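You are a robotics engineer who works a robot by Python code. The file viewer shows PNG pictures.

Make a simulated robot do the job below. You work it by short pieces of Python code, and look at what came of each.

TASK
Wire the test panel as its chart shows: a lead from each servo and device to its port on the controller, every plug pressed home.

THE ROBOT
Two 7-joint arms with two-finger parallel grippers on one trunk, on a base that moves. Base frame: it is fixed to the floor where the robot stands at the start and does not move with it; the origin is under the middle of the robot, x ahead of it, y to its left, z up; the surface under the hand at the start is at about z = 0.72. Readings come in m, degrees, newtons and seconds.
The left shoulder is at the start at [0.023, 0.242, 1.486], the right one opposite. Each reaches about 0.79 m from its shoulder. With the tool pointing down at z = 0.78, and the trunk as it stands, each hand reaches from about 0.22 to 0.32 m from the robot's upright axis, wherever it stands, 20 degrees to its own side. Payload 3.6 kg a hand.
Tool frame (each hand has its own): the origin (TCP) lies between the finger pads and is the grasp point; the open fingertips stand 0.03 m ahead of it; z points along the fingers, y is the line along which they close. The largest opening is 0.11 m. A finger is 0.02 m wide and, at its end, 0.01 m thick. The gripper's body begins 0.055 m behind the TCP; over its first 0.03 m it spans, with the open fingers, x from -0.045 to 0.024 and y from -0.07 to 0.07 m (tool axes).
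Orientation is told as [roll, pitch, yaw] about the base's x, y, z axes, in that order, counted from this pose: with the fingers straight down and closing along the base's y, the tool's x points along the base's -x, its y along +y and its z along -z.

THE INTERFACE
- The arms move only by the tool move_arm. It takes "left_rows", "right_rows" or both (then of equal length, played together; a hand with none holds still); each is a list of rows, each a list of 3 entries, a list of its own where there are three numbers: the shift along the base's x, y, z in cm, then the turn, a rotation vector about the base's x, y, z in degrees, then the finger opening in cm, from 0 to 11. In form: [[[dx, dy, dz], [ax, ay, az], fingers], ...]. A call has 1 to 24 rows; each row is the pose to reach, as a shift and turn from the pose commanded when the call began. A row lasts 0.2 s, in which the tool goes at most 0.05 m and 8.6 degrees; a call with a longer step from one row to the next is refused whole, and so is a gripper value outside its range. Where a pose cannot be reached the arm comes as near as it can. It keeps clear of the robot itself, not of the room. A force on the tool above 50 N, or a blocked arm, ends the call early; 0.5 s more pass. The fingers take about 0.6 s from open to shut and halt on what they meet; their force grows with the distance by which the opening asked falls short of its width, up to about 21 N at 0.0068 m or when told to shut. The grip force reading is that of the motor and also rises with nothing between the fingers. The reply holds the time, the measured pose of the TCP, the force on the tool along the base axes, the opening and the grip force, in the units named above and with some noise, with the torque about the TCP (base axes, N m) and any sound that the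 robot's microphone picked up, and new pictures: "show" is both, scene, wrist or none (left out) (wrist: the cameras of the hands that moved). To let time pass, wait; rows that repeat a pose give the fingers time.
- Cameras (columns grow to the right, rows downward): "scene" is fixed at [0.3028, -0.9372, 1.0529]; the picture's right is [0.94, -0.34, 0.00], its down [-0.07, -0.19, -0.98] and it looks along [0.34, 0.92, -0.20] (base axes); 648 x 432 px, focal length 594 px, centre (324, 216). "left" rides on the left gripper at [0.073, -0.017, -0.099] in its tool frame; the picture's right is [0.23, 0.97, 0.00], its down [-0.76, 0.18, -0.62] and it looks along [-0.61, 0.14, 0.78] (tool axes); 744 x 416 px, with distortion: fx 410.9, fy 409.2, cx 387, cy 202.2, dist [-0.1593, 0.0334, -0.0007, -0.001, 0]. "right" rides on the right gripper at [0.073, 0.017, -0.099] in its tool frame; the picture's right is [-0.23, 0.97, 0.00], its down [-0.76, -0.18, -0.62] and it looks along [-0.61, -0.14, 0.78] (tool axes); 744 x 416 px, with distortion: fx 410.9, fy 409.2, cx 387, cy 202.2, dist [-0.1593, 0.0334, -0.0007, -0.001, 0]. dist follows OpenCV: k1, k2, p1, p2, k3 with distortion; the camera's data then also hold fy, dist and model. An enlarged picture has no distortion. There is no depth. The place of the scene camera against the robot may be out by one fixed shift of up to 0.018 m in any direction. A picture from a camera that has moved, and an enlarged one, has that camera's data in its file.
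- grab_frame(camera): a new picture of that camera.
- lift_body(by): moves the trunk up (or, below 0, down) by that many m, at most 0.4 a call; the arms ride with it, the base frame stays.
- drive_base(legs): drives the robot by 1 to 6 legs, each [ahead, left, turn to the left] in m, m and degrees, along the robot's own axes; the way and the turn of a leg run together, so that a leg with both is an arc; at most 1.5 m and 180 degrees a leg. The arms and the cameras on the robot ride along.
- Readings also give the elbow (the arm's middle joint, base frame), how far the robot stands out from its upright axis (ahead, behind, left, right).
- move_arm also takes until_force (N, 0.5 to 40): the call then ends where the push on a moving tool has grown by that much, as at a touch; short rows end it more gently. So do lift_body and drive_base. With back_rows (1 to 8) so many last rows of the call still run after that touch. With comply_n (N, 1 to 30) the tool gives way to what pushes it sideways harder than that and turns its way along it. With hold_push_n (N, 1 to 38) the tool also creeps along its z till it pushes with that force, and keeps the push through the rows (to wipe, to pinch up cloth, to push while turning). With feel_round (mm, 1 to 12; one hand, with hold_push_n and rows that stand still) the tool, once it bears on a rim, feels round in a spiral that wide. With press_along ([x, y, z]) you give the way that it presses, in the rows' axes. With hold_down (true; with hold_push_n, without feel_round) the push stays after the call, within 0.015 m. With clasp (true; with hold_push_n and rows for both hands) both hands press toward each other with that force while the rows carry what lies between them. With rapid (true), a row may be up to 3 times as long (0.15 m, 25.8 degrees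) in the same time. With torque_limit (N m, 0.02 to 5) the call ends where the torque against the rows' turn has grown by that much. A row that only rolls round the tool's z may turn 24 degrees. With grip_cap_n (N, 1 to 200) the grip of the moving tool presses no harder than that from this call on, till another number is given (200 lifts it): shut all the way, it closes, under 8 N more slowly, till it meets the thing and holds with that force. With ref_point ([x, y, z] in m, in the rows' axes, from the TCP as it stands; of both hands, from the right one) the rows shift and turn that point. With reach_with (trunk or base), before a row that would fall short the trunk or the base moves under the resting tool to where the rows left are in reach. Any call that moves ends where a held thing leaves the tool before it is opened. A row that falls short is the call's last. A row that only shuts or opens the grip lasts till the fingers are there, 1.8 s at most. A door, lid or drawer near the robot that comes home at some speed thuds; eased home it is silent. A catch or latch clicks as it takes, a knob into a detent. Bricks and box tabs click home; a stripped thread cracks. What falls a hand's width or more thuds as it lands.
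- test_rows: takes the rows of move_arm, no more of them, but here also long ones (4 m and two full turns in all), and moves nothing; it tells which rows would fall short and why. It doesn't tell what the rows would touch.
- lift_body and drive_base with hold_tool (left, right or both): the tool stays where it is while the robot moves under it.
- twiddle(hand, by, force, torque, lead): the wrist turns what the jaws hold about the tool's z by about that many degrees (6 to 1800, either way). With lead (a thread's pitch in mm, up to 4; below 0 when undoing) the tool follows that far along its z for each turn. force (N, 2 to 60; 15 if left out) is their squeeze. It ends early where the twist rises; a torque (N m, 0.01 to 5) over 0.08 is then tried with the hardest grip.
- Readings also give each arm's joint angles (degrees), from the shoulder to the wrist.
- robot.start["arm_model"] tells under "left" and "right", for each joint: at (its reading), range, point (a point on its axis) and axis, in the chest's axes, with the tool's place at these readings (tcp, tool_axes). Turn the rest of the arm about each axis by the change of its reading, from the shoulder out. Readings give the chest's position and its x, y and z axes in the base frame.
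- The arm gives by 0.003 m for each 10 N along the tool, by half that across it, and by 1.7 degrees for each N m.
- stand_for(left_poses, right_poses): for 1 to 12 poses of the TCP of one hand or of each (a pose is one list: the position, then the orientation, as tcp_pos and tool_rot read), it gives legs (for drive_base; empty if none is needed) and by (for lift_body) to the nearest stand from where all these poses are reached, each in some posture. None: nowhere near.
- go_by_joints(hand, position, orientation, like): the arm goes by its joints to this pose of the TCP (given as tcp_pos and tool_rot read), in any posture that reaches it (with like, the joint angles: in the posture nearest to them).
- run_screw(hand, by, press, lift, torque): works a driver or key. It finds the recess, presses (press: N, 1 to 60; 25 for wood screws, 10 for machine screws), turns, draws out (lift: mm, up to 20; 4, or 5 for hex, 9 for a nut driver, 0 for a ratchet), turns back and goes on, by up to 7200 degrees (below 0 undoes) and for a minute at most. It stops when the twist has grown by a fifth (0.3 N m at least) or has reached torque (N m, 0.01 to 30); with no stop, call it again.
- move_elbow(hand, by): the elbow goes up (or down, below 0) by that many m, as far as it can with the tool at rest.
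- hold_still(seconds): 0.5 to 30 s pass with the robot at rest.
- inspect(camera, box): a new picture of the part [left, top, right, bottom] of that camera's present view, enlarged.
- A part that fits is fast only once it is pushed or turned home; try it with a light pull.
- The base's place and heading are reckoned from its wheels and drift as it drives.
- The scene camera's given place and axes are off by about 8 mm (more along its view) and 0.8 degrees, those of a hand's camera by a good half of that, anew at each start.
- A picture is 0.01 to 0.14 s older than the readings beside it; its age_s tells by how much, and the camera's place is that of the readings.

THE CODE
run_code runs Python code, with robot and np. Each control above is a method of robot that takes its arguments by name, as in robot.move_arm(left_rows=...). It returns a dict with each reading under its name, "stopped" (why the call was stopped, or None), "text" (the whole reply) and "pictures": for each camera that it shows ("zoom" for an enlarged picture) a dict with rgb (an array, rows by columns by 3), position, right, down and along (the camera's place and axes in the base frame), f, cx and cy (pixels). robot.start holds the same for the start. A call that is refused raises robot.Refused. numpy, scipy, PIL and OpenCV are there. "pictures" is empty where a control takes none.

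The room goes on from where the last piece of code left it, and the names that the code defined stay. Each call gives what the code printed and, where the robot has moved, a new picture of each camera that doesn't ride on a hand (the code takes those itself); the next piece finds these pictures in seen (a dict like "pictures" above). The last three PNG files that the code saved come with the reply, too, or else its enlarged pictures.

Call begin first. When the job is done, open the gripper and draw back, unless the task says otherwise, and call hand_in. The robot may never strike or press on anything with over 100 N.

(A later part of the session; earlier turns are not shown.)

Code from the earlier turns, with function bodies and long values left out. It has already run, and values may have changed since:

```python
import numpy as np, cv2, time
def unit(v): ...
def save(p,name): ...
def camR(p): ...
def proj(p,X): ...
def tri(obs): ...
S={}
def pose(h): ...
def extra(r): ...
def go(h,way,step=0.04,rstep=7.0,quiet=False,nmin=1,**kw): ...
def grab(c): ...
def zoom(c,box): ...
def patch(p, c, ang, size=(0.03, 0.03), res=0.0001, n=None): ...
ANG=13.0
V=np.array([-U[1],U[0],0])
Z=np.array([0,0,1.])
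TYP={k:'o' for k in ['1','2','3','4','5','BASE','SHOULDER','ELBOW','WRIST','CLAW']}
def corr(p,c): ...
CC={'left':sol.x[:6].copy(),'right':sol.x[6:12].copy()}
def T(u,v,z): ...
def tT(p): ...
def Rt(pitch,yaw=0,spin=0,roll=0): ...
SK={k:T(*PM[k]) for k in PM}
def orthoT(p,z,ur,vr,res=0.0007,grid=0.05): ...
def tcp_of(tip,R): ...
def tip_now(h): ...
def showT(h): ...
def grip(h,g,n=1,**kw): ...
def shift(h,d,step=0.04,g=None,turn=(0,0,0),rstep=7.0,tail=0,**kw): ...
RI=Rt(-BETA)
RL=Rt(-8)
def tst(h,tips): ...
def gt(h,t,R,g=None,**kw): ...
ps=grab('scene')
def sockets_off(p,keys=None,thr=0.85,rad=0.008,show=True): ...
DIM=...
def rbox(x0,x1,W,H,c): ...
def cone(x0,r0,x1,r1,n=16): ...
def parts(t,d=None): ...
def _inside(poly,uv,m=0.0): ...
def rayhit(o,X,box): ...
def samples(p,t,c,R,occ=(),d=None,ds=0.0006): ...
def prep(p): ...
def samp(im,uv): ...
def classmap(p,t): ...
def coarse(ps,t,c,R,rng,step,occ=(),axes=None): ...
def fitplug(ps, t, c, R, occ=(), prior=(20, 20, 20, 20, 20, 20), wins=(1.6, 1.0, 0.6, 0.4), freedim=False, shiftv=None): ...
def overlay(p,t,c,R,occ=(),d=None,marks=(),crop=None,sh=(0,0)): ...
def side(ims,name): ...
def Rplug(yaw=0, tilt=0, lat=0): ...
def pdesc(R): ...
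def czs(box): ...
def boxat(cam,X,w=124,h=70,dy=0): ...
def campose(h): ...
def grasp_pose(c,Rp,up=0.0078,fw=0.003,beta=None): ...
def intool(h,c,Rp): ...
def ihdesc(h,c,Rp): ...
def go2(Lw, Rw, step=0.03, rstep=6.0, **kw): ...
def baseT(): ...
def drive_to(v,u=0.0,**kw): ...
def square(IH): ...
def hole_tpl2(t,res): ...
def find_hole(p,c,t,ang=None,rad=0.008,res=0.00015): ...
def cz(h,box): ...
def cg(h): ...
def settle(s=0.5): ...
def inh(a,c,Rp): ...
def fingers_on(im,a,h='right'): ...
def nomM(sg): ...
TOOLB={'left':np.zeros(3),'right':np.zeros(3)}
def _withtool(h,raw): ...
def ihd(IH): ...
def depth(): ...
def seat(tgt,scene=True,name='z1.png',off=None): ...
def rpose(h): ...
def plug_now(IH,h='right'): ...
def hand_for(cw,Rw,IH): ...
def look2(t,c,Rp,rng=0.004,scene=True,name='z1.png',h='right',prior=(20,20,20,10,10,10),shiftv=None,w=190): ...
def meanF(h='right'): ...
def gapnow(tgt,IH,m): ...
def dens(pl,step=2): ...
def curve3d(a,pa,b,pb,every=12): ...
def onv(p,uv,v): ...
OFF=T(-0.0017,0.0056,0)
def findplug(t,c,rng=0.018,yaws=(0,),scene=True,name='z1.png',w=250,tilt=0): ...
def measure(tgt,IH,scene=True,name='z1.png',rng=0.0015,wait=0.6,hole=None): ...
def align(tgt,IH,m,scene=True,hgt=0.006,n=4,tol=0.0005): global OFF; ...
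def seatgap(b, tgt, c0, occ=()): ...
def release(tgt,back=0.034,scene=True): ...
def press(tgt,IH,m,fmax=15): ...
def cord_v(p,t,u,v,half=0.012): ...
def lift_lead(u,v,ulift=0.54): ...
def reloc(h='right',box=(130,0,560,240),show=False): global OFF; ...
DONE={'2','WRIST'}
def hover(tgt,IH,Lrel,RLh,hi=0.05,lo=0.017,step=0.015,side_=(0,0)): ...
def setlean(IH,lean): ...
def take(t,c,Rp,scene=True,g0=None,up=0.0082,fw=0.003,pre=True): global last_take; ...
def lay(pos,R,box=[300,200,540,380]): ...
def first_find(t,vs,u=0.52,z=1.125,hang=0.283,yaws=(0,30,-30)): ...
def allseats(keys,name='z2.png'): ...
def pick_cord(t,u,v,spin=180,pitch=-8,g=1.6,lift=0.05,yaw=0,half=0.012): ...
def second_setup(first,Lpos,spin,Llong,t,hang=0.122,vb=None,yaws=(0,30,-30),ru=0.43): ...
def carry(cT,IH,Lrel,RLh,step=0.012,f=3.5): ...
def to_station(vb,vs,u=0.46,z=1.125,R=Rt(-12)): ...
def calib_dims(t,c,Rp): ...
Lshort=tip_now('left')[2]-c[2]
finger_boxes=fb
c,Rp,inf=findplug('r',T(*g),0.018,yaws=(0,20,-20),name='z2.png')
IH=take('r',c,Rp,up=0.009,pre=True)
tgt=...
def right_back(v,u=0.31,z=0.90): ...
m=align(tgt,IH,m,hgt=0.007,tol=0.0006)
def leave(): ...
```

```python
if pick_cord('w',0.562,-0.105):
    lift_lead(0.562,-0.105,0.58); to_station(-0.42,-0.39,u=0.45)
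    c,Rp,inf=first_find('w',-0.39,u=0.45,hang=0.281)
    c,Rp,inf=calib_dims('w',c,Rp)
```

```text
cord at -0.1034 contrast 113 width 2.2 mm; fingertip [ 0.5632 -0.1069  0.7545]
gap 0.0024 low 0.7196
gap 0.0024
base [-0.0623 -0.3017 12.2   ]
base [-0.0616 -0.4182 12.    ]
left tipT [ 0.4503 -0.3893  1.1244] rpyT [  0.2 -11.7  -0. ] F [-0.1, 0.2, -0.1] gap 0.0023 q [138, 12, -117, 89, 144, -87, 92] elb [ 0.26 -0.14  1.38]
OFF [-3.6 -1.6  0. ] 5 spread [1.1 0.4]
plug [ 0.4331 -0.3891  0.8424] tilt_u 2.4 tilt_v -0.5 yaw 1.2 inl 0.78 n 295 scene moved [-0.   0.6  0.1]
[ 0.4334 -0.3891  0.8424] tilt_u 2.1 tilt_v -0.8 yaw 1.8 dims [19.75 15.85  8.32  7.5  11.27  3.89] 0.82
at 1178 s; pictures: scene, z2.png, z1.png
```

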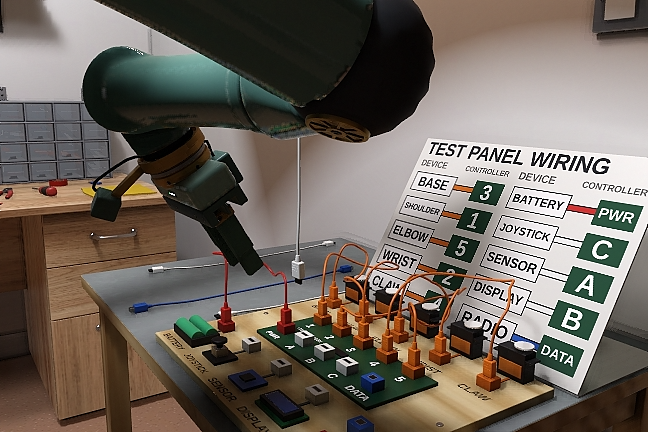

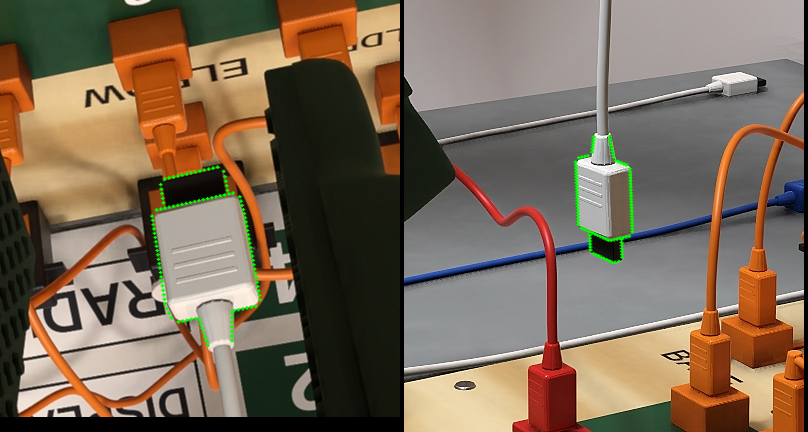

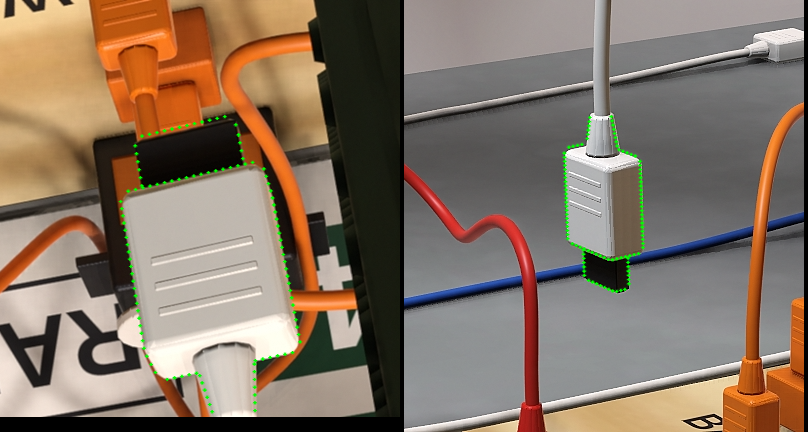

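```python
DIM['w']=[19.7,15.8,8.3,7.35,11.3,3.7]
Llong=tip_now('left')[2]-c[2]; print(Llong)
IH=take('w',c,Rp,pre=False,up=0.009)
if IH is not None:
    tgt='SENSOR'; ok=hover(tgt,IH,(0.025,0.01,Llong-0.008),RL,hi=0.05,lo=0.018); showT('left'); showT('right')
    if ok: m=measure(tgt,IH,wait=1.0,name=None); m=align(tgt,IH,m,hgt=0.007,tol=0.0005); side([last_take]+m['ims'],'z1.png')
```

```text
0.28213460348640074
plug [ 0.4324 -0.3905  0.842 ] tilt_u 2.9 tilt_v -0.9 yaw 1.8 sc 2.5 inl 0.94 n 216 | fingertip (up,w,fw) [ 7.4 -0.6  2.3] lean 31.3 side 0.2 twist 0.0 [ 0.3 -0.6]
held: fingertip (up,w,fw) [ 9.2 -0.2  3. ] lean 32.0 side 0.0 twist 0.0 inl 0.82/107 gap 0.015
left tipT [ 0.428  -0.3913  1.0215] rpyT [-0.4 -8.   0.2] F [0.2, -0.1, 0.4] gap 0.0024 q [129, 12, -120, 98, 133, -75, 97] elb [ 0.29 -0.14  1.34]
right tipT [ 0.4061 -0.3974  0.7736] rpyT [  0.4 -31.8  -0. ] F [1.3, 0.2, 0.3] gap 0.015 q [68, 8, -101, 94, 56, -97, 127] elb [ 0.27 -0.68  1.03]
hole [-5.1 -1.7] sc 0.87 dplug [ 0.3 -0.1 -0.4] inl 0.92/63 HAND [-0.3  0.3 10.5] | sc 2.3 tilt_u 1.0 tilt_v 0.4 yaw 0.2 inl 0.88/113 BOTH [-0.6  0.3 10.8]
hole [-5.8 -0.9] sc 0.79 dplug [ 0.1 -0.1 -0. ] inl 0.88/82 HAND [ 2.  -0.2  6.8] | sc 2.3 tilt_u 2.4 tilt_v 0.5 yaw 0.1 inl 0.78/134 BOTH [ 0.9 -0.   7.4]
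hole [-7.1  0.6] sc 0.76 dplug [ 0.  -0.1 -0. ] inl 0.91/80 HAND [ 3.1 -0.9  4.8] | sc 2.3 tilt_u 2.9 tilt_v 0.3 yaw -0.5 inl 0.83/130 BOTH [ 0.  -0.4  6.8]
at 1192 s; pictures: scene, z1.png
```

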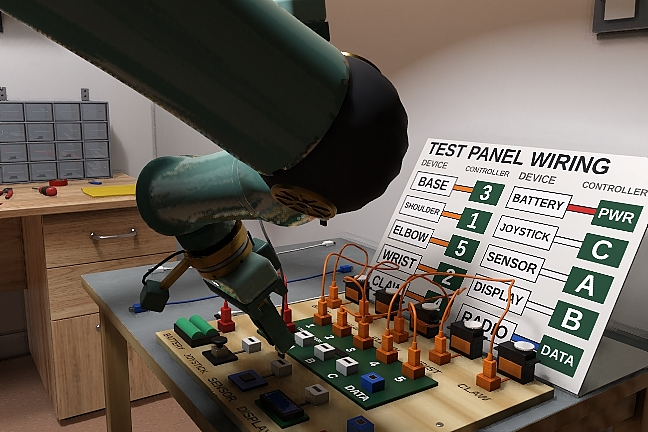

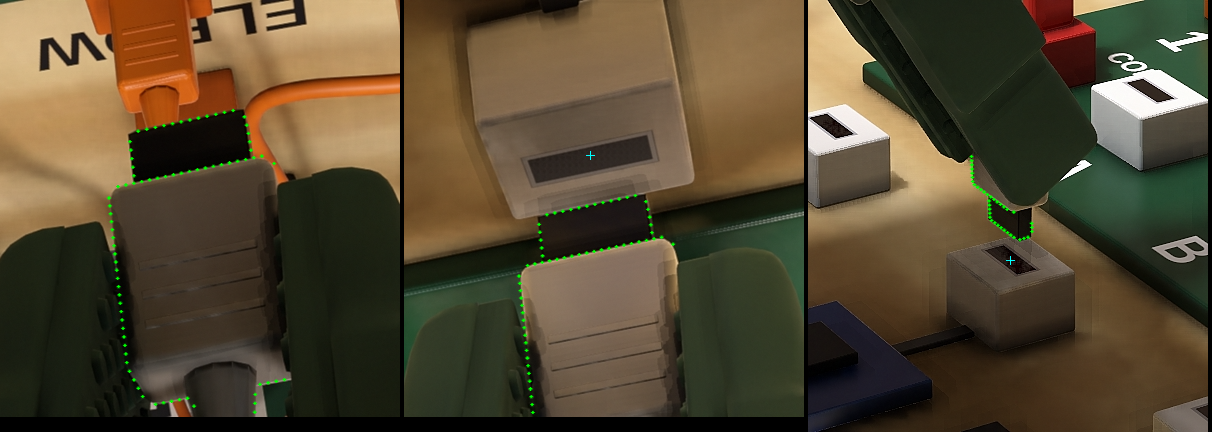

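```python
_fh_rim=find_hole
def _fh_dark(p,c,t,ang=None,rad=0.008,res=0.00015):
    ang=ANG if ang is None else ang
    uv=proj(p,c); H,W=p['rgb'].shape[:2]
    if (np.asarray(c)-p['position'])@p['along']<0.03 or not(8<uv[0]<W-8 and 8<uv[1]<H-8): return None
    im,P=patch(p,c,ang,(0.011+2*rad,0.0185+2*rad),res); g=im.astype(np.float32).mean(2)
    n=int(round(0.011/res))|1; mm=int(round(0.0185/res))|1
    A,B=np.meshgrid((np.arange(n)-n//2)*res*1e3,(np.arange(mm)-mm//2)*res*1e3,indexing='ij')
    T_=(0.75*np.clip(np.maximum(np.abs(A)-2.2,np.abs(B)-6.5)/0.3+0.5,0,1)+0.25*np.clip(np.maximum(np.abs(A)-2.9,np.abs(B)-7.2)/0.3+0.5,0,1)).astype(np.float32)
    sc=cv2.matchTemplate(g,T_,cv2.TM_CCOEFF_NORMED); i,j=np.unravel_index(sc.argmax(),sc.shape)
    if i in (0,sc.shape[0]-1) or j in (0,sc.shape[1]-1): return None
    X=P[i+n//2,j+mm//2]; return X,float(sc[i,j]),proj(p,X)
def find_hole(p,c,t,ang=None,rad=0.008,res=0.00015):
    hs=[_fh_rim(p,c,t,ang,rad,res)]+([_fh_dark(p,c,t,ang,rad,res)] if t=='w' else [])
    hs=[h for h in hs if h is not None]
    return max(hs,key=lambda h:h[1]) if hs else None
def measure(tgt,IH,scene=True,name='z1.png',rng=0.0015,wait=0.6,hole=None):
    if wait: settle(wait)
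    t=TYP[tgt]; c,Rp=plug_now(IH)
    a=cz('right',boxat('right',c+0.004*Rp[:,0],200,112)); occ=finger_boxes('right',a)
    p,R=a['tool']; c=p+0.03*R[:,2]+R@IH[0]; Rp=R@IH[1]
    h=find_hole(a,SK[tgt]+OFF,t,rad=0.009)
    c_=coarse([a],t,c,Rp,(rng,rng,0),0.0004,occ,axes=camR(a).T)[0] if rng else c
    c1,R1,inf=fitplug([a],t,c_,Rp,occ,prior=(0.7,0.7,0.7,0.5,0.7,0.5),wins=(0.8,0.5,0.4))
    Lt=DIM[t][3]*1e-3
    out=dict(a=a,h=h,c1=c1,R1=R1,n1=inf['n']*inf['inl']); 
    so=(h[0]-SK[tgt]) if h is not None else OFF; out['so']=so
    ims=[overlay(a,t,c1,R1,occ,crop=400,marks=[SK[tgt]+so])]
    out['e1']=tT(c1+Lt*R1[:,0]-SK[tgt]-so)
    s='hole %s sc %.2f inl %.2f/%d HAND %s'%(np.round(tT(so)[:2]*1e3,1),h[1] if h else 0,inf['inl'],inf['n'],np.round(out['e1']*1e3,1))
    if scene:
        b=corr(zoom('scene',boxat('scene',c-0.004*Z,108,72)),CC['scene']); b['position']=b['position']+so
        hs=find_hole(b,SK[tgt]+so,t,rad=0.002)
        if hs is not None and hs[1]>0.85 and np.linalg.norm(hs[0]-SK[tgt]-so)<0.0012: b['position']=b['position']-(hs[0]-SK[tgt]-so); s+=' [scene hole %s]'%np.round(tT(hs[0]-SK[tgt]-so)[:2]*1e3,1)
        d=unit(c1-a['position']); c2,sc=coarse([b],t,c1,R1,(0.007,0,0),0.0003,occ,axes=[d,V,Z])
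        occ2=[(o[0]+c2-c1,)+o[1:] for o in occ]
        c2,R2,inf2=fitplug([a,b],t,c2,R1,occ2,prior=(2,2,2,0.5,1.5,0.5),wins=(0.9,0.6,0.4))
        out.update(b=b,c2=c2,R2=R2,e2=tT(c2+Lt*R2[:,0]-SK[tgt]-so),n2=inf2['n']*inf2['inl'],sc=sc)
        s+=' | sc %.1f %s inl %.2f/%d BOTH %s'%(sc,pdesc(R2),inf2['inl'],inf2['n'],np.round(out['e2']*1e3,1))
        ims.append(overlay(b,t,c2,R2,occ2,crop=400,marks=[SK[tgt]+so]))
    print(s); out['ims']=ims
    if name: side(ims,name)
    return out
cw,_=plug_now(IH); IH=setlean(IH,30.5); go('right',[hand_for(cw+0.001*Z,Rplug(),IH)],quiet=True,rstep=2)
m=measure(tgt,IH,name=None); m=align(tgt,IH,m,hgt=0.0075,tol=0.0005)
```

```text
hole [-5.9 -0.9] sc 0.94 inl 0.88/78 HAND [ 0.2 -0.1  6.5] [scene hole [0.2 0.2]] | sc 2.2 tilt_u 1.5 tilt_v -0.1 yaw 0.0 inl 0.84/132 BOTH [-0.7  0.   7.1]
hole [-6.1  0.2] sc 0.93 inl 0.82/76 HAND [ 2.2 -0.9  6.3] [scene hole [0.2 0.2]] | sc 2.2 tilt_u 2.3 tilt_v -3.2 yaw -4.1 inl 0.75/120 BOTH [ 0.7 -0.6  7.4]
hole [-6.2  0.3] sc 0.93 inl 0.89/81 HAND [ 1.9 -0.2  6.7] [scene hole [0.2 0.2]] | sc 2.2 tilt_u 1.7 tilt_v -0.1 yaw 0.1 inl 0.81/134 BOTH [0.1 0.1 8. ]
at 1195 s; pictures: scene, z1.png
```

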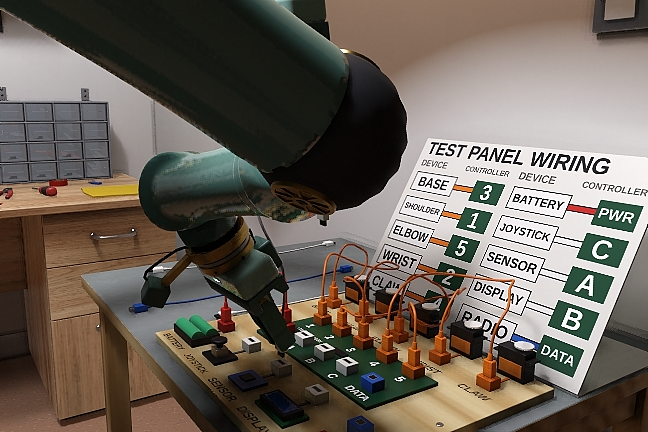

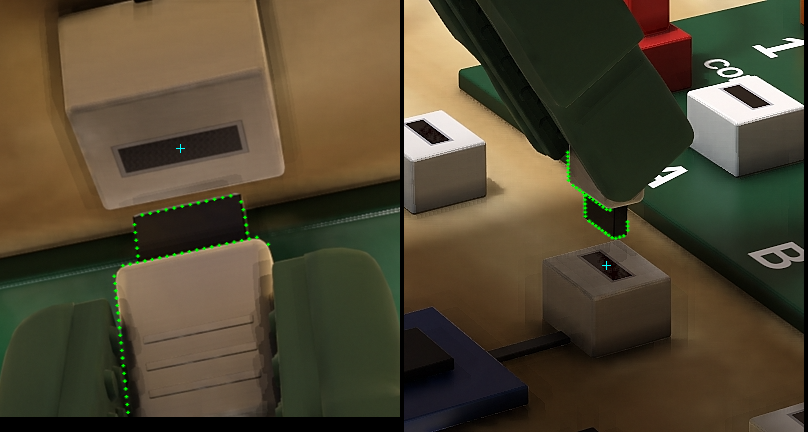

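```python
res=press(tgt,IH,m)
if res and res[0]<1.5:
    vs=release(tgt); DONE.add(tgt)
    c,Rp,inf=second_setup('SENSOR',(0.462,-0.322,0.992),-192,Llong,'w',ru=0.35,yaws=(-15,5,-35))
```

```text
push: gap 3.3 F [ 2.3 -0.2  6.2] ; gap 0.8 F [ 2.1 -0.6  8.4]; gap 0.2 F [0.5 0.5 1.1]; gap 1.0 F [ 0.6 -1.  13.3]; 
seat (score, gap mm) [ 0.89 -0.1 ]
left tipT [ 0.4621 -0.3218  0.9902] rpyT [ -1.7   7.7 168.1] F [0.2, -0.2, 0.3] gap 0.0024 q [96, 28, -84, 97, 118, -113, -85] elb [ 0.3  -0.06  1.18]
plug [ 0.4231 -0.3232  0.8753] tilt_u -3.0 tilt_v -1.7 yaw 2.9 inl 0.76 n 205 scene moved [0.2 0.6 2.9]
at 1230 s; pictures: scene, z1.png, z2.png
```

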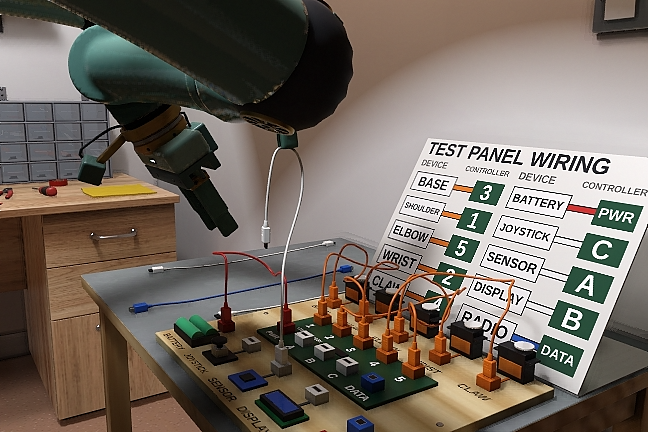

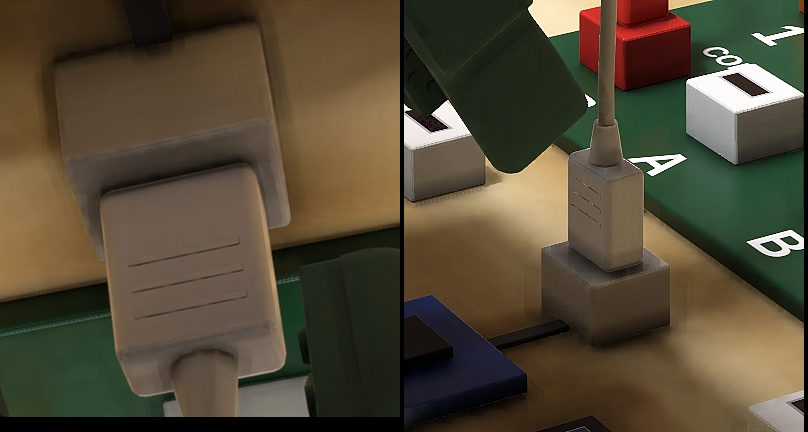

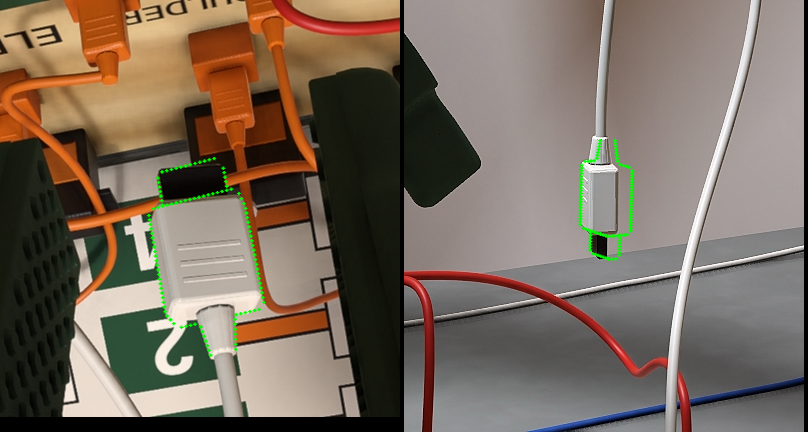

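```python
_seen_keys=set(S.keys())
def upd(r):
    global S
    if 'left_tcp_pos' in r: S=r
    for k in r:
        if k not in _seen_keys and not k.startswith(('left_','right_','left j','right j','stopped in','left hand','right hand')): print('   [new reply line]',k,r[k])
    return r
def edge_score(vs,t,c,Rp,occ):
    out=[]
    for p in vs:
        sm=samples(p,t,c,Rp,occ,ds=0.0005)
        if sm is None: out.append(0); continue
        uv=proj(p,c+sm[0]@Rp.T); N=sm[1]
        out.append(np.max([np.minimum(np.linalg.norm(samp(prep(p),uv+N*(o+1.3))-samp(prep(p),uv+N*(o-1.3)),axis=-1)/10,1) for o in (-1,0,1)],0).mean())
    return np.array(out)
def findplug(t,c,rng=0.018,yaws=None,scene=True,name='z1.png',w=250,tilt=0):
    yaws=(0,) if yaws is None else yaws
    vs=[cz('right',boxat('right',c+0.006*Z,w,w*0.56)),czs(boxat('scene',c+0.004*Z,150,100))]; occ=finger_boxes('right',vs[0])
    c0,_=coarse(vs,t,c,Rplug(yaws[0],tilt),(rng,)*3,0.0015,occ)
    vs=[cz('right',boxat('right',c0+0.008*Z,190,106)),czs(boxat('scene',c0+0.006*Z,108,72))]
    best=[]
    for y in sorted(set(list(yaws)+[yaws[0]+d for d in (-30,-20,-10,10,20,30)])):
        R_=Rplug(y,tilt)
        c1,sc=coarse(vs,t,c0,R_,(0.005,)*3,0.001,occ)
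        c2,_=coarse(vs[:1],t,c1,R_,(0.0024,0.0024,0),0.0006,occ,axes=camR(vs[0]).T); c3,_=coarse(vs[1:],t,c1,R_,(0.0024,0.0024,0),0.0006,occ,axes=camR(vs[1]).T)
        X,_=tri([(vs[0],proj(vs[0],c2)),(vs[1],proj(vs[1],c3))]); d0=unit(c2-vs[0]['position']); c2=vs[0]['position']+d0*((X-vs[0]['position'])@d0)
        d1=unit(c3-vs[1]['position']); e=(c2-vs[1]['position']); e=e-d1*(e@d1)
        vv=[vs[0],dict(vs[1],position=vs[1]['position']+e)]
        c1,R1,inf=fitplug(vv,t,c2,R_,occ,prior=(3,3,3,15,15,15),wins=(1.6,1.0,0.6,0.4),shiftv=[1])
        pxm=np.linalg.norm(c1-vv[1]['position'])/vv[1]['f']; vv[1]=dict(vv[1],position=vv[1]['position']-(inf['sh'][1][0]*camR(vv[1])[:,0]+inf['sh'][1][1]*camR(vv[1])[:,1])*1e-3)
        es=edge_score(vv,t,c1,R1,occ); best.append((es.sum(),c1,R1,inf,vv,es))
    sc,c,Rp,inf,vv,es=max(best,key=lambda b:b[0])
    if Rp[:,1]@V<0: Rp=Rp@np.diag([1,-1,-1.])
    inf['es']=es
    print('plug',tT(c),pdesc(Rp),'edges',np.round(es,2),'inl %.2f n %d'%(inf['inl'],inf['n']),'scene moved',np.round((vv[-1]['position']-vs[-1]['position'])*1e3,1))
    if name: side([overlay(v,t,c,Rp,occ,crop=400) for v in vv],name)
    return c,Rp,inf
c,Rp,inf=findplug('w',T(0.4225,-0.3232,0.8753),0.006,yaws=(-20,),name='z2.png')
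```

```text
plug [ 0.4223 -0.3233  0.8759] tilt_u -0.6 tilt_v -1.8 yaw -20.9 edges [0.87 0.98] inl 0.65 n 255 scene moved [1.3 0.3 2.7]
at 1230 s; pictures: z2.png
```

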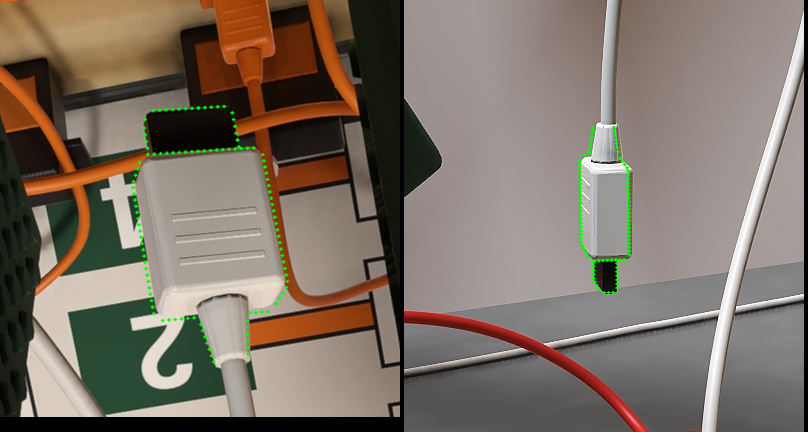

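```python
reloc(show=True)
c,Rp,inf=findplug('w',c,0.005,yaws=(-20,),name=None)
Lshort=tip_now('left')[2]-c[2]; print(Lshort)
def gripview(t,IH,name='z2.png'):
    b=czs(boxat('scene',plug_now(IH)[0],108,72)); side([last_take,overlay(b,t,*plug_now(IH),finger_boxes('right'),crop=400)],name)
IH=take('w',c,Rp,up=0.009,fw=0.004,pre=True,g0=3.0)
if IH is not None: gripview('w',IH)
```

```text
A [-0.8 -2.7  0. ] 0.98; B [-1.8 -2.8  0. ] 0.98; C [-2.8 -3.   0. ] 0.98; DATA [-3.9 -3.   0. ] 0.95; 
OFF [-2.3 -2.9  0. ] 4 spread [1.1 0.4]
plug [ 0.4271 -0.3238  0.8734] tilt_u -1.5 tilt_v -1.6 yaw -17.7 edges [0.96 1.  ] inl 0.86 n 277 scene moved [0.5 0.1 1. ]
0.1171634614726984
<string>:86: RuntimeWarning: Mean of empty slice.
numpy/_core/_methods.py:136: RuntimeWarning: invalid value encountered in divide
  ret = um.true_divide(
plug [ 0.4215 -0.326   0.8689] tilt_u -2.6 tilt_v -1.5 yaw -16.6 sc nan inl 0.82 n 80 | fingertip (up,w,fw) [11.7  3.8  7.4] lean 32.9 side -0.2 twist 0.6 [ 0.1 -0.1]
held: fingertip (up,w,fw) [11.3 -1.1  3.7] lean 31.7 side 0.0 twist 0.0 inl 0.81/67 gap 0.0152
at 1235 s; pictures: scene, z1.png, z2.png
```

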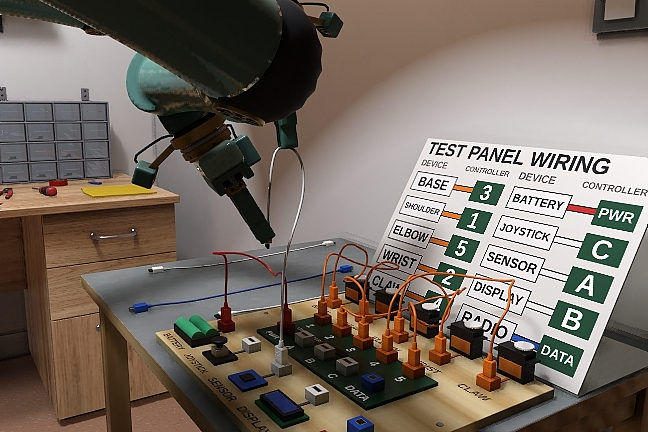

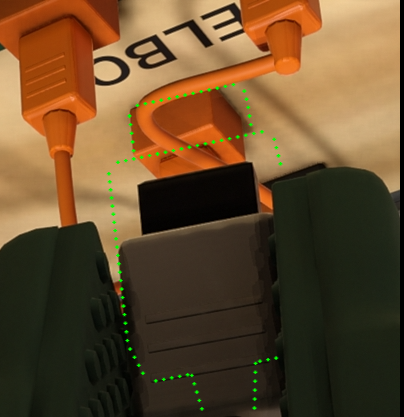

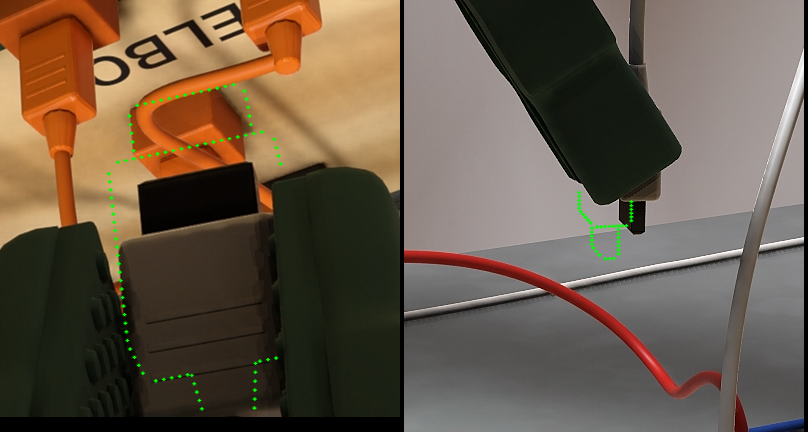

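```python
src=open('lib4.py').read()
src=src.replace("s=e[:,part!=1].mean(1)+(","s=(e[:,part!=1].mean(1) if (part!=1).any() else 0)+(")
keep=dict(DIM); open('lib4.py','w').write(src); fb=finger_boxes; exec(src); finger_boxes=fb; DIM.update(keep)
def handfit(t,c,Rp,rng=0.004):
    # hand camera only: move across the view, keep the depth
    a=cz('right',boxat('right',c+0.004*Z,200,112)); occ=finger_boxes('right',a)
    c1,_=coarse([a],t,c,Rp,(rng,rng,0),0.0004,occ,axes=camR(a).T)
    c1,R1,inf=fitplug([a],t,c1,Rp,occ,prior=(0.5,0.5,0.5,1,0.4,0.7),wins=(0.8,0.5,0.4))
    return a,occ,c1,R1,inf,edge_score([a],t,c1,R1,occ)[0]
def take(t,c,Rp,g0=None,up=0.009,fw=0.003,pre=True):
    global last_take
    W=DIM[t][1]/10; g0=W+1.7 if g0 is None else g0; Rp0=Rp.copy()
    tip,Rg=grasp_pose(c,Rp,up,fw); B=TOOLB['right'].copy()
    way=[(tcp_of(tip-0.045*Rp[:,2]+0.012*Z,Rg)-B,Rg,g0)] if pre else []
    r=go('right',way+[(tcp_of(tip-0.025*Rp[:,2],Rg)-B,Rg,g0),(tcp_of(tip,Rg)-B,Rg,g0)],step=0.012,quiet=True)
    if r['stopped'] or 'out of reach' in r['text']: extra(r); return None
    settle()
    a,occ,c,Rp,inf,es=handfit(t,c,Rp)
    p,R=a['tool']; tip,Rg=grasp_pose(c,Rp0,up,fw); d=tip-(p+0.03*R[:,2]); print('before shutting: move',np.round(tT(d)*1e3,1),'edges %.2f'%es)
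    if np.linalg.norm(d)>0.007 or es<0.7:
        print('doubtful fit, not shut'); side([overlay(a,t,c,Rp,occ,crop=400)],'z1.png'); return None
    if np.linalg.norm(d)>0.0009: shift('right',d)
    grip('right',W+0.45); grip('right',0); settle()
    R=pose('right')[1]; tt=R.T@Rp0[:,0]; lean=np.degrees(np.arctan2(tt[0],tt[2]))
    I0=setlean((None,None),lean); I0=(up*I0[1][:,0]-fw*I0[1][:,2],I0[1])
    a,occ,c,Rp,inf,es=handfit(t,*plug_now(I0))
    IH=setlean(inh(a,c,Rp),lean); print('held:',ihd(IH),'edges %.2f'%es,'gap',S['right_finger_gap'])
    last_take=overlay(a,t,c,Rp,occ,crop=400); gripview(t,IH)
    if abs(S['right_finger_gap']*1e3-(DIM[t][1]-0.55))>1.0 or es<0.65: print('odd grip'); return None
    return IH
grip('right',3.2); shift('right',T(-0.05,0.015,0.028),step=0.012); gt('right',(0.372,-0.322,0.897),RI,3.2); settle(5)
c,Rp,inf=findplug('w',T(0.426,-0.323,0.873),0.012,yaws=(-18,),name='z1.png')
if inf['es'].min()>0.85: IH=take('w',c,Rp,pre=True,g0=3.0)
```

```text
plug [ 0.4269 -0.3233  0.8728] tilt_u -1.0 tilt_v -2.4 yaw -20.6 edges [0.95 0.99] inl 0.84 n 273 scene moved [0.3 0.1 0.6]
before shutting: move [-0.3  0.6 -0.2] edges 0.99
held: fingertip (up,w,fw) [9.1 0.2 3.1] lean 31.9 side 0.0 twist 0.0 edges 0.99 gap 0.0149
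at 1247 s; pictures: scene, z1.png, z2.png
```

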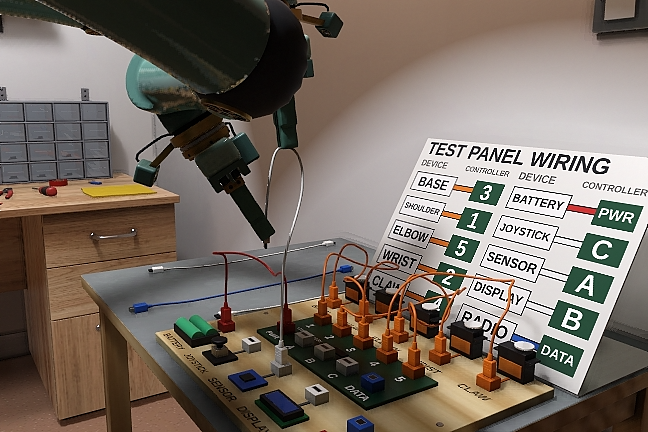

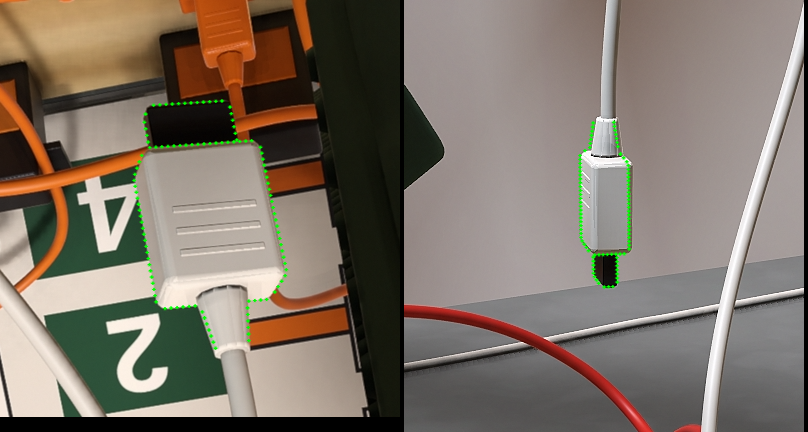

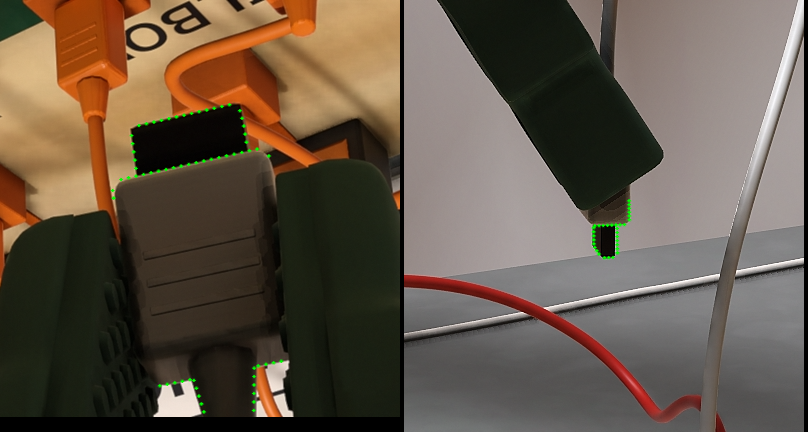

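```python
tgt='A'; RL2=Rt(-10,0,-192)
ok=hover(tgt,IH,(0.045,0.0,Lshort-0.01),RL2,hi=0.08,lo=0.018); showT('left'); showT('right')
m=measure(tgt,IH,wait=1.0); save(czs([200,190,430,380]),'z2.png'); save(cg('right'),'r.png')
```

```text
left tipT [ 0.5123 -0.3525  0.8602] rpyT [ -1.6   9.8 167.8] F [0.2, 1.4, 0.5] gap 0.0024 q [80, 18, -84, 78, 94, -98, -101] elb [ 0.3  -0.11  1.1 ]
right tipT [ 0.4683 -0.3528  0.7788] rpyT [  0.  -31.8  -0. ] F [-0.2, 0.5, -0.2] gap 0.0149 q [68, -3, -95, 73, 56, -89, 113] elb [ 0.27 -0.63  1.04]
hole [-2.5 -2.9] sc 0.93 inl 0.91/57 HAND [-1.8 -1.  11.9] [scene hole [ 0.  -0.3]] | sc 1.5 tilt_u 1.4 tilt_v -0.4 yaw -0.1 inl 0.87/107 BOTH [-2.4 -0.9 12.2]
at 1255 s; pictures: scene, z1.png, z2.png, r.png
```

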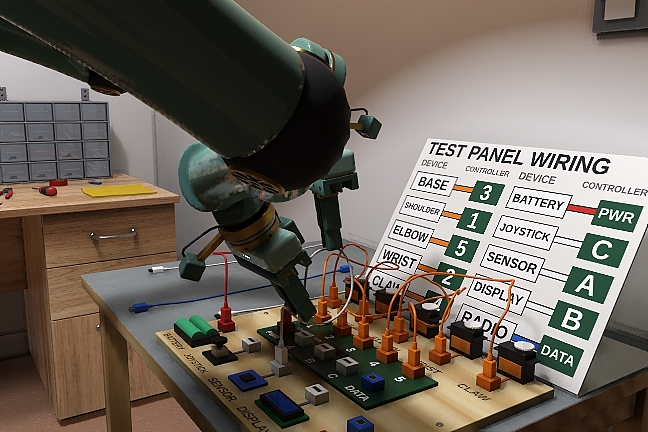

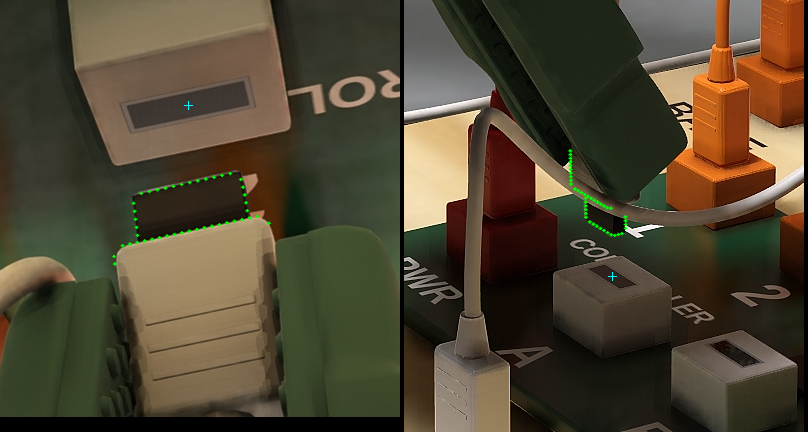

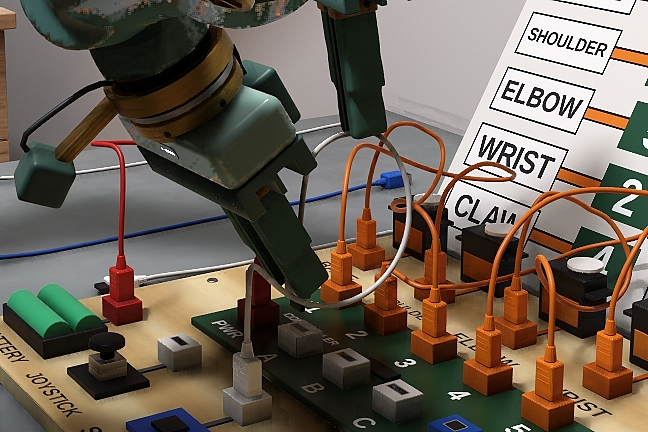

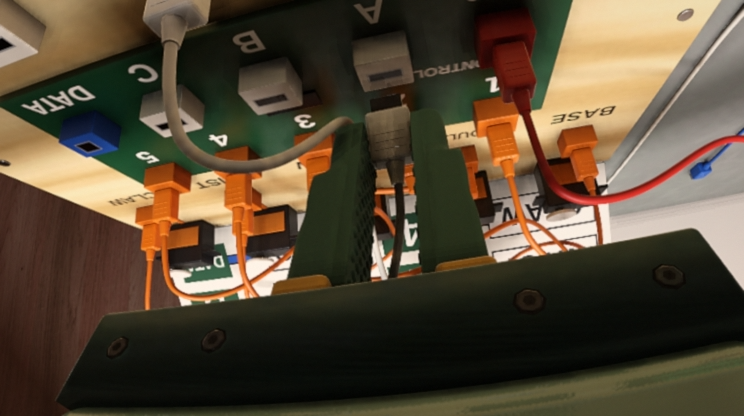

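```python
m=align(tgt,IH,m,hgt=0.0075,tol=0.0005); side(m['ims'],'z2.png')
if m['ok']:
    res=press(tgt,IH,m)
    if res and res[0]<1.5:
        vs=release(tgt); DONE.add(tgt); save(cg('right'),'r.png')
```

```text
hole [-3.2 -2.5] sc 0.81 inl 0.97/58 HAND [ 0.9 -0.6  6.5] [scene hole [ 0.  -0.3]] | sc 1.5 tilt_u 1.7 tilt_v -0.2 yaw 0.2 inl 0.84/99 BOTH [-0.3 -0.4  7.2]
hole [-3.2 -2.5] sc 0.82 inl 0.93/58 HAND [ 1.3 -0.5  6.9] [scene hole [ 0.  -0.3]] | sc 1.4 tilt_u 1.7 tilt_v -0.2 yaw 0.1 inl 0.82/104 BOTH [ 0.2 -0.3  7.6]
push: gap 6.3 F [-1.6 -1.8  1.5] stop; gap 3.8 F [-1.9 -1.8  5.4];    [new reply line] heard snap
gap -1.6 F [-2.5 -3.3  1.9]; gap -0.9 F [-2.9 -3.7  7. ]; gap 1.1 F [-3.1 -5.6 13.8]; 
seat (score, gap mm) [0.75 0.1 ]
at 1272 s; pictures: scene, z2.png, z1.png, r.png
```

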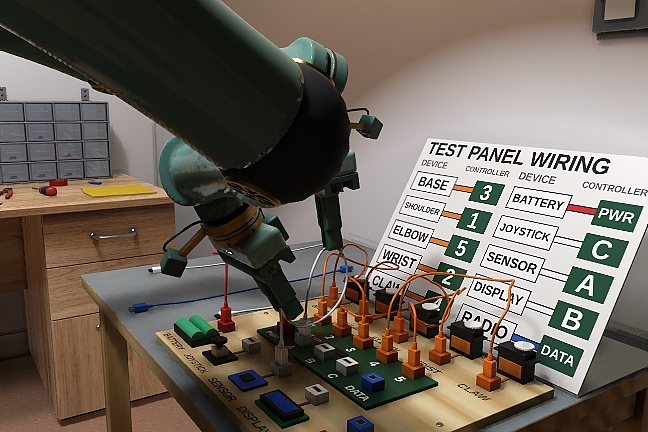

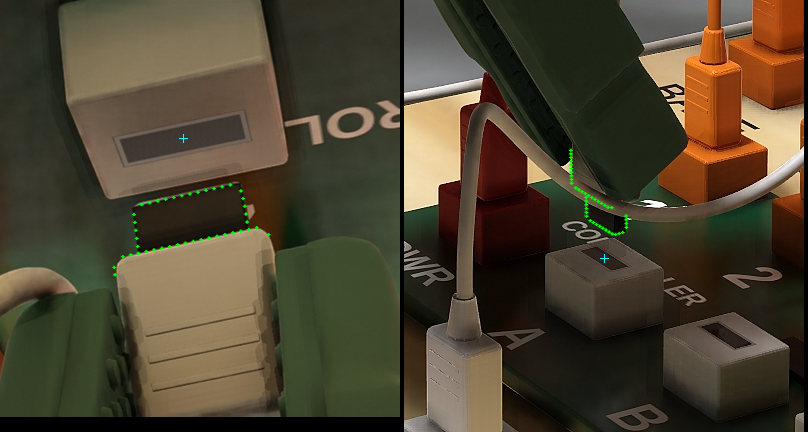

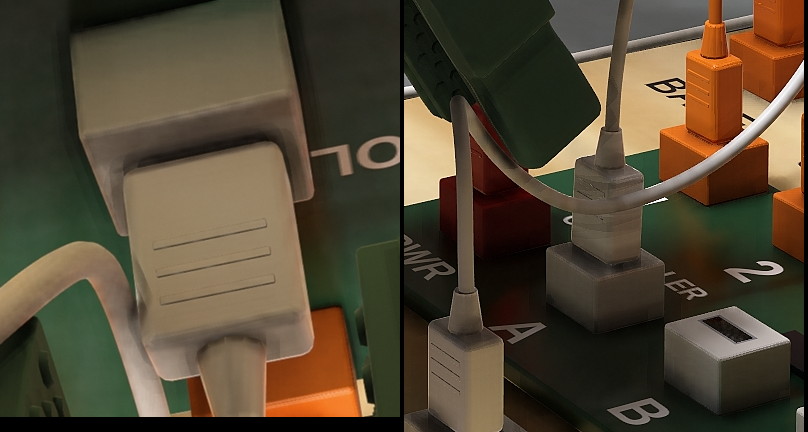

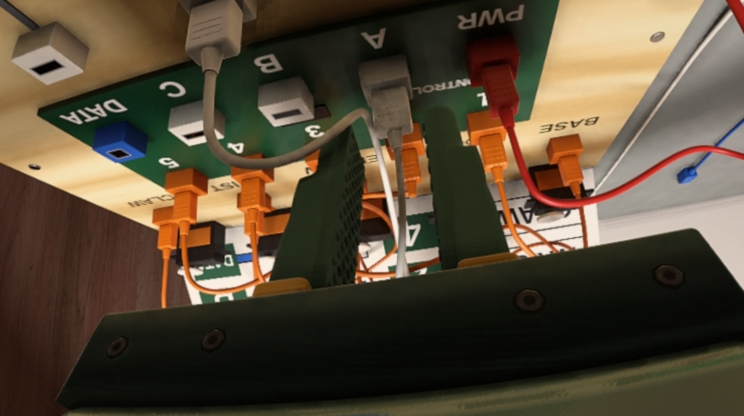

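```python
HEARD=[]
def upd(r):
    global S
    if 'left_tcp_pos' in r: S=r
    if 'heard' in r: HEARD.append((r.get('time'),r['heard'])); print('<<heard %s>>'%r['heard'],end=' ')
    return r
r=shift('right',T(-0.02,0.004,0.035),step=0.008,until_force=3); print(r['stopped'])
r=shift('right',T(-0.02,0.01,0.045),step=0.012,until_force=3); print(r['stopped'])
gt('right',(0.36,-0.40,0.92),Rt(-25,10),8.0)
lay((0.52,-0.34,0.858),Rt(-15,0,-185),box=[200,190,430,380])
```

```text
None
None
left tipT [ 0.5168 -0.3421  0.8573] rpyT [ -1.1  14.8 175. ] F [-0.2, -0.3, 0.3] gap 0.0024 q [79, 21, -84, 82, 88, -95, -92] elb [ 0.3 -0.1  1.1]
at 1283 s; pictures: scene, r.png, z1.png
```

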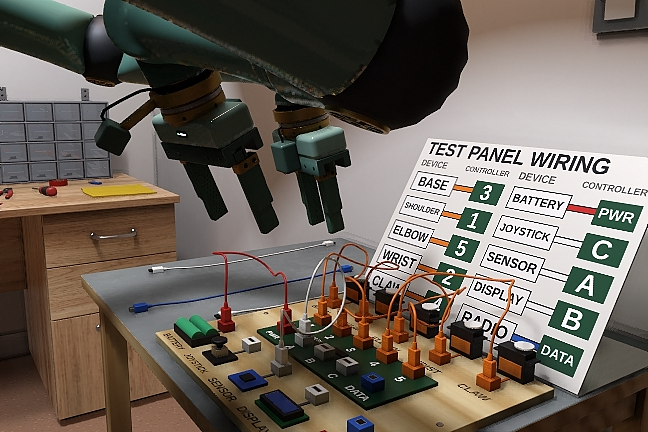

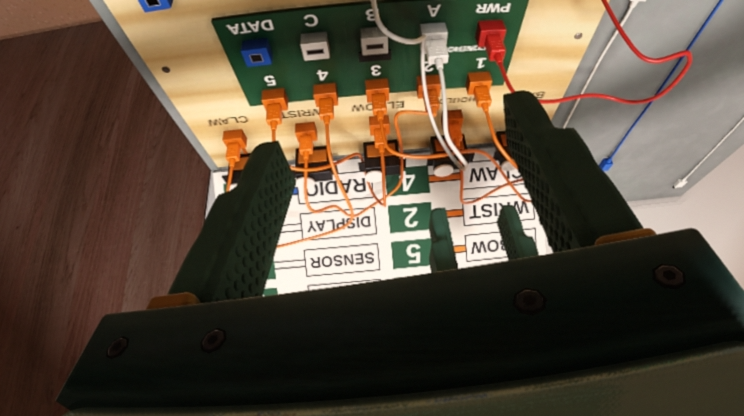

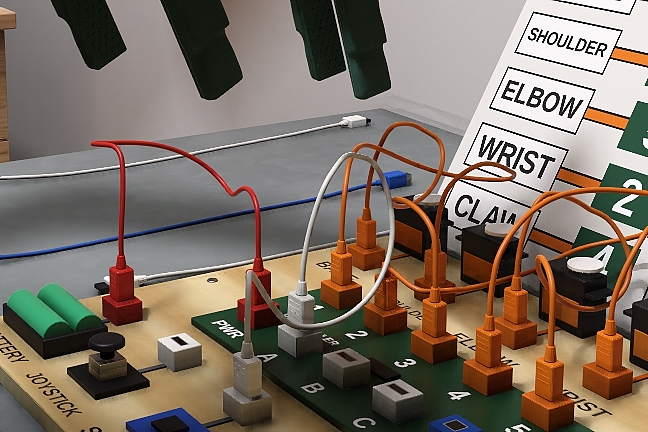

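```python
def leave():
    r=shift('left',T(-0.01,0,0.07),step=0.012,until_force=2.5)
    if r['stopped']: extra(r); return False
    b=baseT(); gt('left',(0.47,b[1]+0.2,1.0),Rt(-8,0,180),3.0)
    gt('right',(0.38,b[1]-0.12,1.0),RI,3.2); return True
if leave():
    drive_to(-0.18,0.0)
    gt('left',(0.56,0.11,0.9),Rt(-8,0,180),1.6); settle()
    pl=cg('left'); save(orthoT(pl,0.722,(0.38,0.62),(-0.05,0.2),0.0006,0.02),'o1.png')
    if pick_cord('w',0.565,0.10,half=0.016):
        lift_lead(0.565,0.10,0.58); to_station(-0.38,-0.34,u=0.44,z=1.14)
        c,Rp,inf=first_find('w',-0.34,u=0.445,z=1.14,hang=0.281,yaws=(0,))
```

```text
base [ 0.0009 -0.1848 12.2   ]
cord at 0.0972 contrast 51 width 1.6 mm; fingertip [0.5663 0.0981 0.7556]
gap 0.0026 low 0.7206
gap 0.0026
base [-0.0559 -0.1895 12.2   ]
base [-0.0628 -0.3748 12.1   ]
left tipT [ 0.4381 -0.3396  1.1389] rpyT [  0.  -11.8  -0.1] F [0.0, -0.3, -0.2] gap 0.0026 q [137, 14, -112, 90, 144, -92, 96] elb [ 0.26 -0.09  1.38]
OFF [-4.9 -4.8  0. ] 4 spread [0.8 0.5]
plug [ 0.4237 -0.3388  0.8602] tilt_u 2.2 tilt_v -0.7 yaw 6.8 edges [0.94 0.95] inl 0.84 n 292 scene moved [0.5 0.1 1.1]
at 1327 s; pictures: scene, o1.png, z2.png
```

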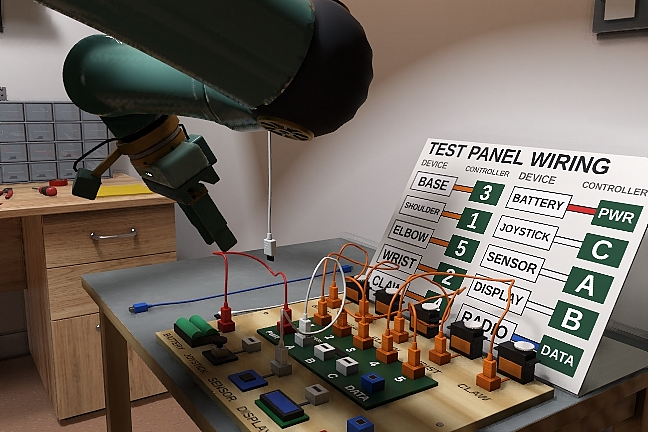

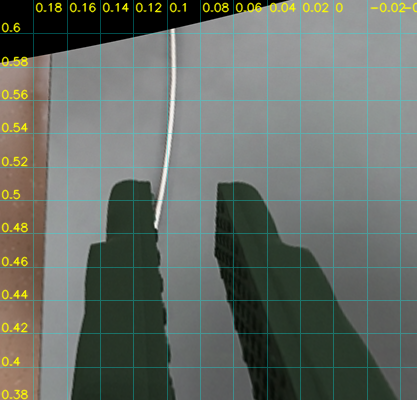

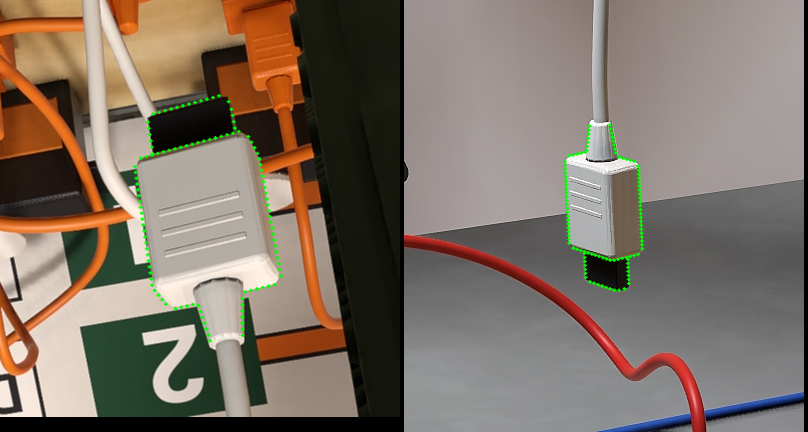

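```python
q=corr(ps,CC['scene']); print('knob top',onv(q,(218.5,338.5),-0.321))
Llong=tip_now('left')[2]-c[2]; print(Llong)
IH=take('w',c,Rp,pre=False)
if IH is not None:
    tgt='JOYSTICK'; ok=hover(tgt,IH,(0.025,-0.005,Llong-0.008),RL,hi=0.06,lo=0.018); showT('left'); showT('right')
    if ok: m=measure(tgt,IH,wait=1.0,name=None); m=align(tgt,IH,m,hgt=0.0075,tol=0.0005)
```

```text
knob top [ 0.3617 -0.321   0.7579]
0.280468584591979
before shutting: move [ 1.7  0.6 -0.8] edges 0.97
held: fingertip (up,w,fw) [ 9.  -0.2  2.6] lean 32.2 side 0.0 twist 0.0 edges 0.93 gap 0.015
left tipT [ 0.4266 -0.3306  1.0228] rpyT [-0.2 -7.7 -0. ] F [0.3, -0.7, 0.5] gap 0.0026 q [126, 16, -116, 98, 130, -80, 98] elb [ 0.29 -0.08  1.33]
right tipT [ 0.4054 -0.3259  0.7758] rpyT [  0.1 -32.2  -0.1] F [-0.1, -0.3, -0.8] gap 0.015 q [66, 3, -99, 89, 56, -99, 126] elb [ 0.27 -0.61  1.03]
hole [-4.9 -4.2] sc 0.95 inl 0.93/61 HAND [-0.9 -1.1 12.8] [scene hole [0.2 0.2]] | sc 2.2 tilt_u 3.1 tilt_v 0.0 yaw -1.5 inl 0.85/122 BOTH [-2.  -0.9 13.5]
hole [-4.8 -3.5] sc 0.92 inl 0.80/82 HAND [-0.  -0.6  8.1] [scene hole [0.2 0.2]] | sc 2.2 tilt_u 2.7 tilt_v 0.2 yaw -1.3 inl 0.86/125 BOTH [-0.3 -0.6  8.2]
hole [-6.7 -3. ] sc 0.88 inl 0.91/81 HAND [ 3.3 -0.5  4.9] [scene hole [0.2 0.2]] | sc 2.2 tilt_u 3.3 tilt_v 0.2 yaw -1.1 inl 0.82/122 BOTH [ 0.6 -0.   6.7]
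hole [-1.6 -5. ] sc 0.92 inl 0.90/79 HAND [-1.8 -0.2  9.2] [scene hole [0.2 0.2]] | sc 2.2 tilt_u 2.3 tilt_v 0.2 yaw -1.3 inl 0.93/121 BOTH [-0.5 -0.3  8.3]
hole [-1.6 -4.8] sc 0.92 inl 0.88/84 HAND [-1.4 -0.1  8.7] [scene hole [0.2 0.2]] | sc 2.3 tilt_u 2.4 tilt_v 0.4 yaw -1.2 inl 0.87/127 BOTH [-0.2 -0.3  7.8]
at 1344 s; pictures: scene, z2.png, z1.png
```

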